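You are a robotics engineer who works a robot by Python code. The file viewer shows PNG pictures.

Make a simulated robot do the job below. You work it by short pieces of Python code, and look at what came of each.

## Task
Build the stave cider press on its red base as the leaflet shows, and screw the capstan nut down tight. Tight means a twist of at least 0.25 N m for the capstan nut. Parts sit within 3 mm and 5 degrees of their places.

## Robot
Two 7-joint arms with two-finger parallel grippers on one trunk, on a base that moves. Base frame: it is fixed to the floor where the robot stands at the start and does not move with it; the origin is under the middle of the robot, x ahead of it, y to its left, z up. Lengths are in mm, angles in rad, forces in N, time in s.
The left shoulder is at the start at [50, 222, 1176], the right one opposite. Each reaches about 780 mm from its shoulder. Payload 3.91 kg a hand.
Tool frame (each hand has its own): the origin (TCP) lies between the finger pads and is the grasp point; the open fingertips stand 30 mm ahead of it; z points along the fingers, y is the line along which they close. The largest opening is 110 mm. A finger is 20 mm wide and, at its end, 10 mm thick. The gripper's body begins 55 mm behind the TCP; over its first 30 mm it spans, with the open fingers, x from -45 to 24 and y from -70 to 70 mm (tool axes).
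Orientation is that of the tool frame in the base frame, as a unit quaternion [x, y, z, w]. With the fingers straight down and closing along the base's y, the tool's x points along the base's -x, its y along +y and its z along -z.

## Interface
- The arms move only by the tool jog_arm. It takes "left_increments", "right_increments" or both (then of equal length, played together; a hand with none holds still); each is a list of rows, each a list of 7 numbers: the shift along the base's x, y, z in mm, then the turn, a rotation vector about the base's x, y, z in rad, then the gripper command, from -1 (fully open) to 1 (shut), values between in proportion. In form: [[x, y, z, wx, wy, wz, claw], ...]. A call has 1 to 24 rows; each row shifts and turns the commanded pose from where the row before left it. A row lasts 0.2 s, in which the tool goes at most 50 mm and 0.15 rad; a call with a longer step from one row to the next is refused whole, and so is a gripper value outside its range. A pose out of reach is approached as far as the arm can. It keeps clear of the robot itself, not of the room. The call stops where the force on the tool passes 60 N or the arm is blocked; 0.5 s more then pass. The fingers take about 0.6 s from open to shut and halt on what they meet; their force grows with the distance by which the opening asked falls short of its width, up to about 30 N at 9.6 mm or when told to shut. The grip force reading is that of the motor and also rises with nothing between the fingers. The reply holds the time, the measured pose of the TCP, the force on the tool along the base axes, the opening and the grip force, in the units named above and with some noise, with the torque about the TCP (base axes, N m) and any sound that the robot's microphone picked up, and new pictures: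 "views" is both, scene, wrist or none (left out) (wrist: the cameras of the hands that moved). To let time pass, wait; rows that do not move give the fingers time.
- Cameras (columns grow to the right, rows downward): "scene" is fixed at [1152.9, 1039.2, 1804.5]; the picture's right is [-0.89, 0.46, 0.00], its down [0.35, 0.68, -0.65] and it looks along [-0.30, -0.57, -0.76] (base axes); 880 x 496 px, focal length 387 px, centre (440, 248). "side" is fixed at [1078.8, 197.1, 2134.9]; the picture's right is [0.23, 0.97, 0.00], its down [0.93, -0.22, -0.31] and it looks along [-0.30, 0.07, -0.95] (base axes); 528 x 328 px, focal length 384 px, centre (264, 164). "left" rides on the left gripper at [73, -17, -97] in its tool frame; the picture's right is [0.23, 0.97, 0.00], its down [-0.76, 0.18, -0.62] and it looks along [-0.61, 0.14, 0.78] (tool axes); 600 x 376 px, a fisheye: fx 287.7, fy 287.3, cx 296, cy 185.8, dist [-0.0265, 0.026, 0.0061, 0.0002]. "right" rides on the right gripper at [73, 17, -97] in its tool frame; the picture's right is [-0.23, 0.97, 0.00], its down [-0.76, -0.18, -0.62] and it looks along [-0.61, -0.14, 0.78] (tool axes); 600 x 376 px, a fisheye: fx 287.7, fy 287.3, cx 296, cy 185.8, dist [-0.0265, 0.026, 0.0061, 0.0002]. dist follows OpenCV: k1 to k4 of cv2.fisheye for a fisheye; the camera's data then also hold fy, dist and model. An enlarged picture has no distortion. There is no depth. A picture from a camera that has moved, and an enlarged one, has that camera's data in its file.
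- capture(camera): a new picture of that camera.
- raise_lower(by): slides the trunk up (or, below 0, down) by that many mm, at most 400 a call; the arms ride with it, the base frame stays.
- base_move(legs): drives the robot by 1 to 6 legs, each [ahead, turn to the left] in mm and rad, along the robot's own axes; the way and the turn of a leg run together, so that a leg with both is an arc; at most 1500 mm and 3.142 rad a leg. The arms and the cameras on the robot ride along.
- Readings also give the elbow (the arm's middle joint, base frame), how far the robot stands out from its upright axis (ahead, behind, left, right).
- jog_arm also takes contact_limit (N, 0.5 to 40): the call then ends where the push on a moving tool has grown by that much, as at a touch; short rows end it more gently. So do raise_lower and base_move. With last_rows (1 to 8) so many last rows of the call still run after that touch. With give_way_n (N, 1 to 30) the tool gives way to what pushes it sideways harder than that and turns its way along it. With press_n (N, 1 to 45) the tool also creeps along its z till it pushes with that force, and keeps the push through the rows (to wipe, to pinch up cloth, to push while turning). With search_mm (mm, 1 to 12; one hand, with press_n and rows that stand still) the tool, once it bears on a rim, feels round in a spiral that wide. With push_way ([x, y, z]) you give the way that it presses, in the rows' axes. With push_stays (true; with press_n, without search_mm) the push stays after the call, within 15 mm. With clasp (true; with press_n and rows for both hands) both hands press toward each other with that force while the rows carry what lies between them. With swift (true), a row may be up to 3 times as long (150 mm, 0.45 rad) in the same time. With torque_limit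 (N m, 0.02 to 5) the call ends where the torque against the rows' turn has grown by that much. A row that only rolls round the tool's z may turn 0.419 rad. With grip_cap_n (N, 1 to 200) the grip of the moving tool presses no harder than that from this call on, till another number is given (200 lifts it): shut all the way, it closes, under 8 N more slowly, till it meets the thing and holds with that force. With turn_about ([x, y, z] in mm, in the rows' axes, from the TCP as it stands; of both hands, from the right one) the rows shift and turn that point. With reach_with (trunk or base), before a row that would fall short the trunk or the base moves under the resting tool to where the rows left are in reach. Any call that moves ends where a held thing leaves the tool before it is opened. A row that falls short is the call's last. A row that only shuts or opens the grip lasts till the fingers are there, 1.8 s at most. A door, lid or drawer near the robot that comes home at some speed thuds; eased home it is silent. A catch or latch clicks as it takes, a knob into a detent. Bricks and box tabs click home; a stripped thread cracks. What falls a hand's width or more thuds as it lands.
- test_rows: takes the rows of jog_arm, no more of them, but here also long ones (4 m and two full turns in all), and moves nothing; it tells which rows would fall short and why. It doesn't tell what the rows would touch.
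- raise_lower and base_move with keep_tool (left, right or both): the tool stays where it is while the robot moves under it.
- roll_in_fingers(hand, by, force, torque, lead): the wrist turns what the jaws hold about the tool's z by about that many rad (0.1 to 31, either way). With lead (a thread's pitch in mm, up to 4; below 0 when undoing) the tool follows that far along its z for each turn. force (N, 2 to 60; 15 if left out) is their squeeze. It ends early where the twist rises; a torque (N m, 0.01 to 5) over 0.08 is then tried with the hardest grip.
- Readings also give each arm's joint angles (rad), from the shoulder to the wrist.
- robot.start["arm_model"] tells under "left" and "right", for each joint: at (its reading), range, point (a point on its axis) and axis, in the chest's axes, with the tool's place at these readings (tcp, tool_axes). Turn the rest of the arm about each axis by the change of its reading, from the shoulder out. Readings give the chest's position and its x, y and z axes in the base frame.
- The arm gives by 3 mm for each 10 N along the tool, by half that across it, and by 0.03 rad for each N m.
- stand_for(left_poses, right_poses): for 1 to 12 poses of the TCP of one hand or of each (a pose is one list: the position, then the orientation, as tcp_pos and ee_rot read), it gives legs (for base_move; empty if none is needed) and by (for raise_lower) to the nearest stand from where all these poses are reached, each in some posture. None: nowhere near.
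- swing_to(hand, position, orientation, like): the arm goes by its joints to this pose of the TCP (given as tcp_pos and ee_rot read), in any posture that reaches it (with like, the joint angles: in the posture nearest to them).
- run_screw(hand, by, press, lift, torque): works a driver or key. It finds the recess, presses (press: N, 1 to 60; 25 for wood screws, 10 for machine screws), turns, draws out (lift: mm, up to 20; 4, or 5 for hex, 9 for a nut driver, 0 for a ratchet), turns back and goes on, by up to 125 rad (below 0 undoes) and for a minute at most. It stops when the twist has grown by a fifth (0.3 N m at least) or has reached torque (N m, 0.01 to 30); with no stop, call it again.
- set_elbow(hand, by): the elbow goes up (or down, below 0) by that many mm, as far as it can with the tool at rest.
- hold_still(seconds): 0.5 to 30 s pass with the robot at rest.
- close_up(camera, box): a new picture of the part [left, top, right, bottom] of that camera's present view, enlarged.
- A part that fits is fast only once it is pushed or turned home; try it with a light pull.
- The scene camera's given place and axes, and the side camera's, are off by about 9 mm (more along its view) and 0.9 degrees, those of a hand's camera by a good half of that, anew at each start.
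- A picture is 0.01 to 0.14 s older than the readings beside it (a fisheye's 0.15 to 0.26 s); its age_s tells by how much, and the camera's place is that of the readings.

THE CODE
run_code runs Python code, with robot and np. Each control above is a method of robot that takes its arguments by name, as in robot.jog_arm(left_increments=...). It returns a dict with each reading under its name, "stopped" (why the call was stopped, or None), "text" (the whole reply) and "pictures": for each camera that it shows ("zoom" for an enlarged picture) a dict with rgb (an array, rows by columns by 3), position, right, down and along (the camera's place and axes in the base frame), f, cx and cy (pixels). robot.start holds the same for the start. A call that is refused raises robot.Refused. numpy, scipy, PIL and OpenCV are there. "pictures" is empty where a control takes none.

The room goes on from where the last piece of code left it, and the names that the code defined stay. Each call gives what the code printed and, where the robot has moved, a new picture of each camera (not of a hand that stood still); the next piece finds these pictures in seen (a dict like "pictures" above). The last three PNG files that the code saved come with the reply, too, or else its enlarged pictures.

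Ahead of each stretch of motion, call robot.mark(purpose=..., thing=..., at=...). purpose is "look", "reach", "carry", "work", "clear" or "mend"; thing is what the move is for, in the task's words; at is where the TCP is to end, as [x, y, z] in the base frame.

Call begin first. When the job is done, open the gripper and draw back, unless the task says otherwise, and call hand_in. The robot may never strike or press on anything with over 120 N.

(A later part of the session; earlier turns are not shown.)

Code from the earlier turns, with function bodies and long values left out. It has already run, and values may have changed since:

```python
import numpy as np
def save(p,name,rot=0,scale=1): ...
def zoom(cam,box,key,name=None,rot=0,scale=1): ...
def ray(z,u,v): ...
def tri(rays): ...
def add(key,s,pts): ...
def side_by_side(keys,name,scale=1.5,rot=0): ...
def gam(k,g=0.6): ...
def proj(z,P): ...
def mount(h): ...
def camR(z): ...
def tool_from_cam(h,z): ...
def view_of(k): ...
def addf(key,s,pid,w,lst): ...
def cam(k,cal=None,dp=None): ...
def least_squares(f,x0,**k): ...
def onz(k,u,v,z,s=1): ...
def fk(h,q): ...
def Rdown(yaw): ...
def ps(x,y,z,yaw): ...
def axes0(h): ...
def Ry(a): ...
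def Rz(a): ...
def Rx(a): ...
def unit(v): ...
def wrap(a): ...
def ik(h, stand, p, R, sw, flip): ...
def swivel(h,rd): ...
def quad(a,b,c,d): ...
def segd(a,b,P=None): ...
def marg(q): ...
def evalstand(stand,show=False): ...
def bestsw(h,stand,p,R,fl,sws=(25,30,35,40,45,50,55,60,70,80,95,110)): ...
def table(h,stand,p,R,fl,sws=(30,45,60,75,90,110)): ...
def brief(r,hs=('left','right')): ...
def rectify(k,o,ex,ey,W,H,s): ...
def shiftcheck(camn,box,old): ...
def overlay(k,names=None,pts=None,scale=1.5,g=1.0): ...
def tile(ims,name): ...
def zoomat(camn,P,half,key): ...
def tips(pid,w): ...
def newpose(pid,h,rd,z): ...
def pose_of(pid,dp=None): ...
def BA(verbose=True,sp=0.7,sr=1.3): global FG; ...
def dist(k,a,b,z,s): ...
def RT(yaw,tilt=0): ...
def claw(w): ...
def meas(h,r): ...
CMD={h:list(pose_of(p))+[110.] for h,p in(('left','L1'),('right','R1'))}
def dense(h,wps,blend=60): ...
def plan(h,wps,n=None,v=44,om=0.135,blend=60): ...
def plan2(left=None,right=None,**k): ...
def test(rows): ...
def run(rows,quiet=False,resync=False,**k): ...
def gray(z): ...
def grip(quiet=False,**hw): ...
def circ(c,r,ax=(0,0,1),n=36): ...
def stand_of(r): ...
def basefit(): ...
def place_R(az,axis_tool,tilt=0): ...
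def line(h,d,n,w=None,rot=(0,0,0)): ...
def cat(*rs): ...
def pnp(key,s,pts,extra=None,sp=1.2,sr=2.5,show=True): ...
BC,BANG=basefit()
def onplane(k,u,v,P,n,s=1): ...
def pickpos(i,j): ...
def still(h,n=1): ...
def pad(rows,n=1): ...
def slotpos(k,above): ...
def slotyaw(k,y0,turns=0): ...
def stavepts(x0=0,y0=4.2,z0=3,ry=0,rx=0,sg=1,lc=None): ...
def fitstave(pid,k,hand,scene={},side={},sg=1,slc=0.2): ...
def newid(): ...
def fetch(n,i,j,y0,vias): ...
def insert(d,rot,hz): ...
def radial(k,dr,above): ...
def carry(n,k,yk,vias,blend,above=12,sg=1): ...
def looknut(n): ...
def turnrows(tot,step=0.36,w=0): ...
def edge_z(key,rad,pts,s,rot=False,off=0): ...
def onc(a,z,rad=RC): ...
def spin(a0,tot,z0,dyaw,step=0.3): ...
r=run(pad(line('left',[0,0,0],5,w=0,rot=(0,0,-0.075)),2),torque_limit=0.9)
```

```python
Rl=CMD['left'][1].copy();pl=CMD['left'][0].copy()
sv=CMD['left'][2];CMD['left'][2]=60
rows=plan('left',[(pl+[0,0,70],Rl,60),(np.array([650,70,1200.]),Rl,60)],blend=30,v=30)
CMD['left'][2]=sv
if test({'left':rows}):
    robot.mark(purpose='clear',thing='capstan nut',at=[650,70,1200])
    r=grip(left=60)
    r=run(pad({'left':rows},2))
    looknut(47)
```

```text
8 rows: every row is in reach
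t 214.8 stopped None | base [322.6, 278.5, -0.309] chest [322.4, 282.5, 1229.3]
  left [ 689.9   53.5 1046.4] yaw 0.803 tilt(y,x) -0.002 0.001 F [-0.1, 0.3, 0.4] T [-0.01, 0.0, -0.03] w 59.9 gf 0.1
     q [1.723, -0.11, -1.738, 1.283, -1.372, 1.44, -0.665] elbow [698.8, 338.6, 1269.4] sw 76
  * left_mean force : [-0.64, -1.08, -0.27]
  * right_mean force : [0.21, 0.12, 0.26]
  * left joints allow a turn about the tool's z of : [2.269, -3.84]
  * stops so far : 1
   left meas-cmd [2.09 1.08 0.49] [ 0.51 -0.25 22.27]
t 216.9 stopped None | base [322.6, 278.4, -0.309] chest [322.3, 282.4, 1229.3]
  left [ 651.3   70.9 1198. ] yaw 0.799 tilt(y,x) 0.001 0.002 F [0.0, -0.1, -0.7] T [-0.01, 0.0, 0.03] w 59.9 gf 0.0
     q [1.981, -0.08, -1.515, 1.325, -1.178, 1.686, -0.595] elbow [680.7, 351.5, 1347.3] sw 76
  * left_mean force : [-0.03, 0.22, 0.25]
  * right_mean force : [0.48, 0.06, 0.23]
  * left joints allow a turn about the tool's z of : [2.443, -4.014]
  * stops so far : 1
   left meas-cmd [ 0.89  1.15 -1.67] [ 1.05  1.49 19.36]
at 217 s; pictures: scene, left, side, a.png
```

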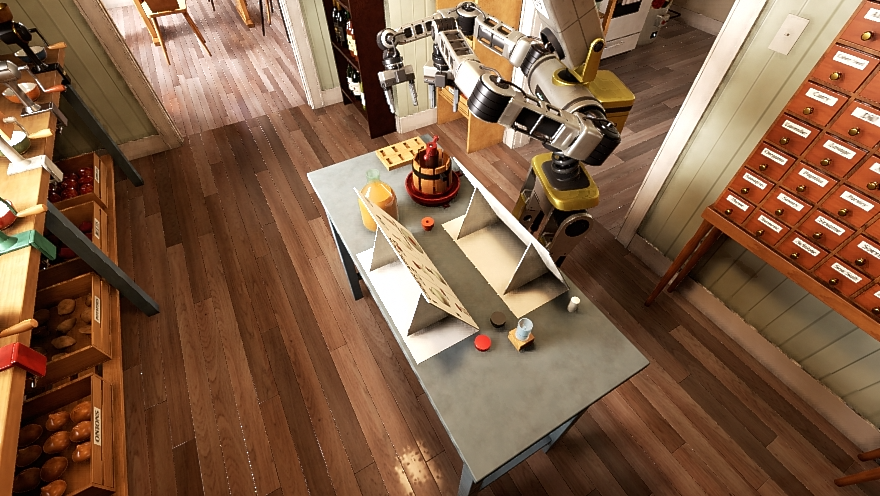

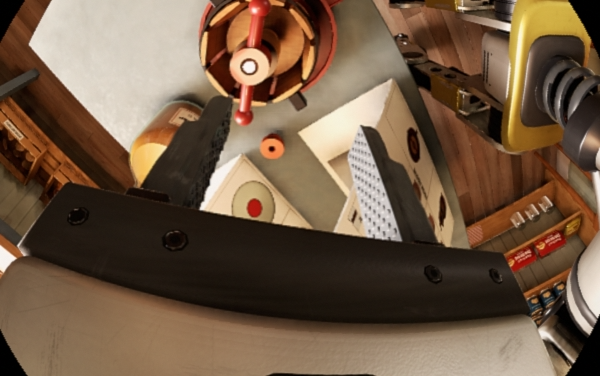

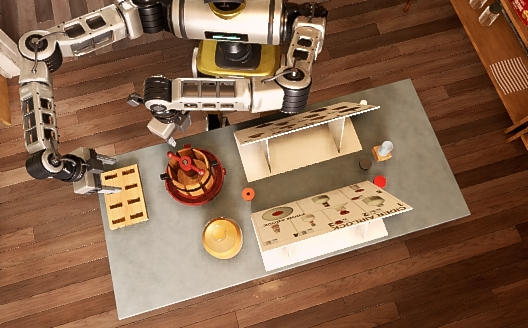

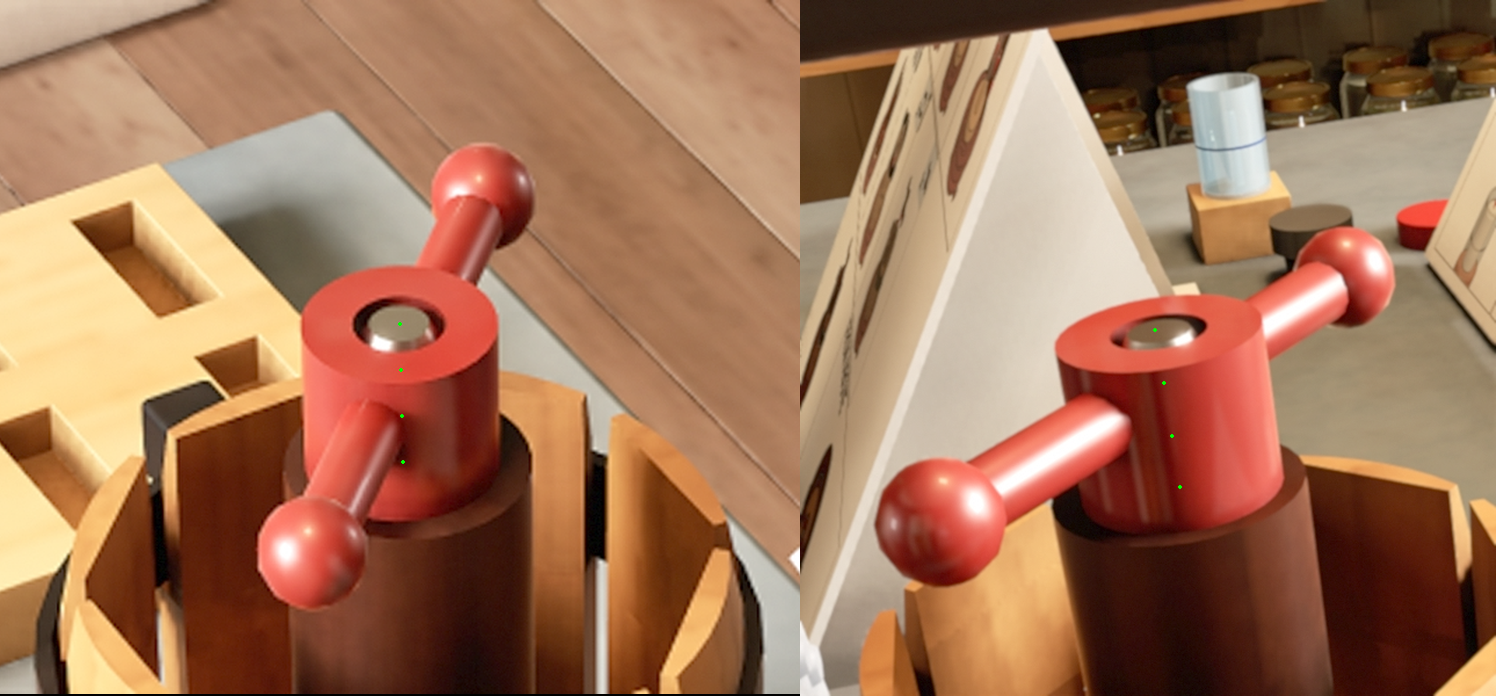

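```python
from PIL import Image
ims=[]
for cam,box in [('scene',[385,125,480,220]),('side',[155,135,235,215]),('left',[185,0,345,135])]:
    z=robot.close_up(camera=cam,box=box)['pictures']['zoom']['rgb'];im=Image.fromarray(z);im=im.resize((int(im.width*520/im.height),520));ims.append(im)
W=sum(i.width for i in ims);o=Image.new('RGB',(W,520));x=0
for i in ims:o.paste(i,(x,0));x+=i.width
o.save('a.png')
Image.fromarray(robot.capture(camera='right')['pictures']['right']['rgb']).rotate(180).resize((1200,752)).save('b.png')
a=Image.fromarray(robot.start['pictures']['scene']['rgb']).crop((295,120,660,420)).resize((730,600),Image.LANCZOS)
b=Image.fromarray(robot.capture(camera='scene')['pictures']['scene']['rgb']).crop((295,120,660,420)).resize((730,600),Image.LANCZOS)
o=Image.new('RGB',(1460,600));o.paste(a,(0,0));o.paste(b,(730,0));o.save('c.png')
```

```text
at 217 s; pictures: b.png, c.png
```

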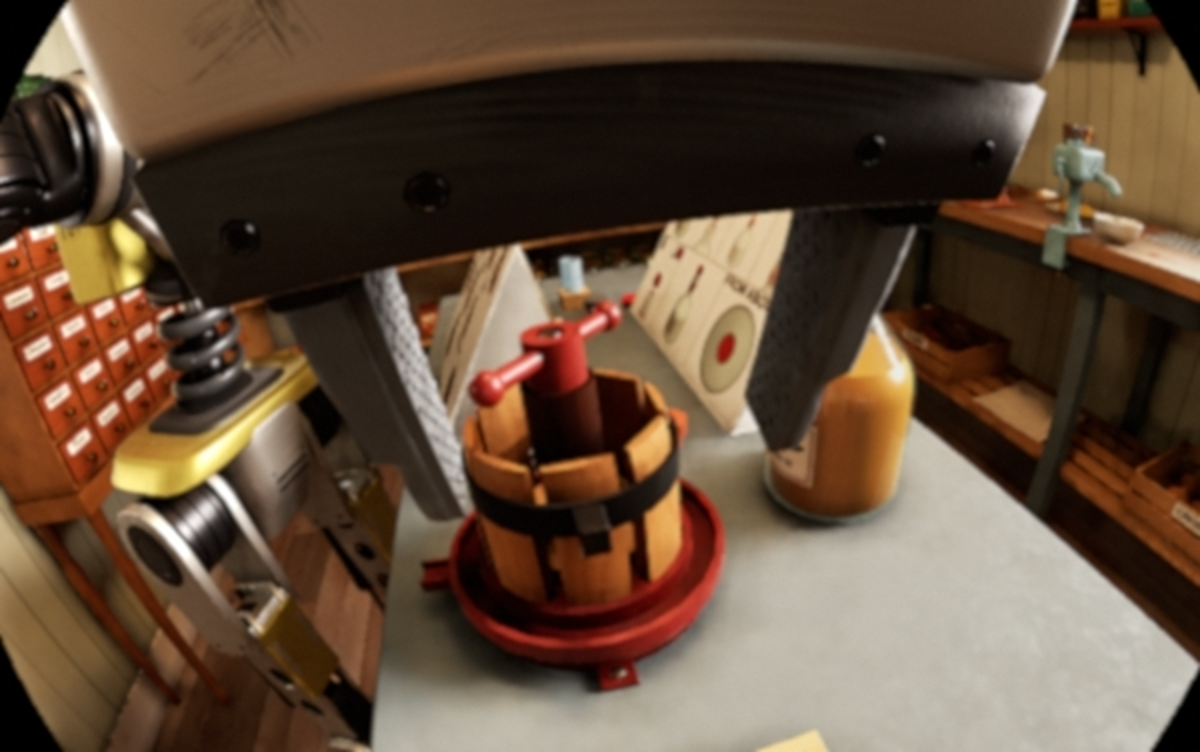

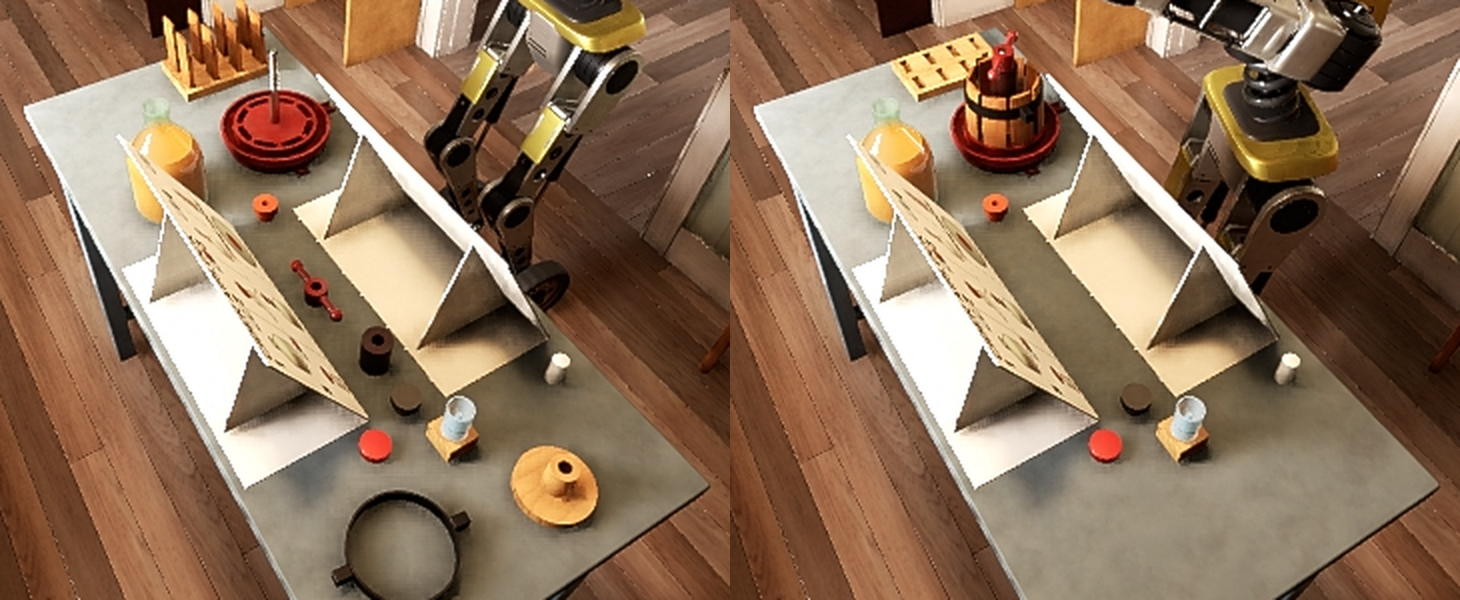

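```python
o=Image.new('RGB',(sum(i.width for i in ims),520));x=0
for i in ims:o.paste(i,(x,0));x+=i.width
o.save('final.png')
```

```text
at 217 s; pictures: none, as the robot has not moved
```

```python
print([i.size for i in ims])
for cam,box in [('scene',[385,125,480,220]),('side',[155,135,235,215]),('left',[185,0,345,135])]:
    robot.close_up(camera=cam,box=box)
```

```text
[(922, 520), (837, 520), (520, 520)]
at 217 s; pictures: 482_zoom.png, 483_zoom.png, 484_zoom.png
```

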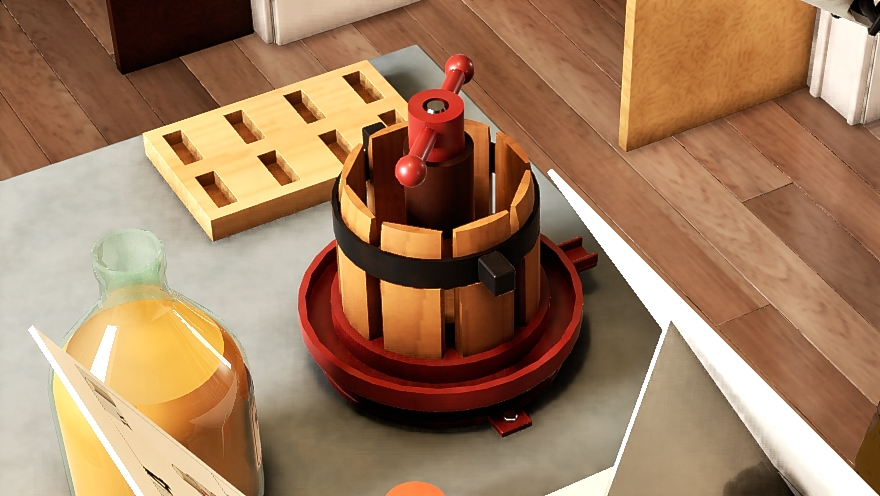

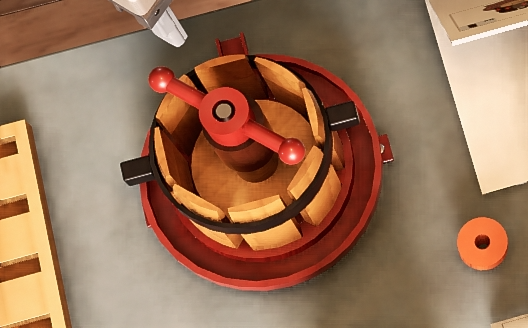

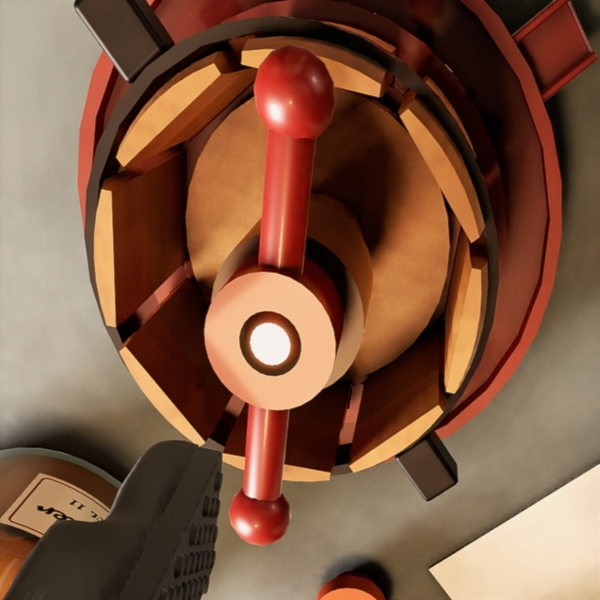

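Request:
hand_in()

```text
Handed in.
```

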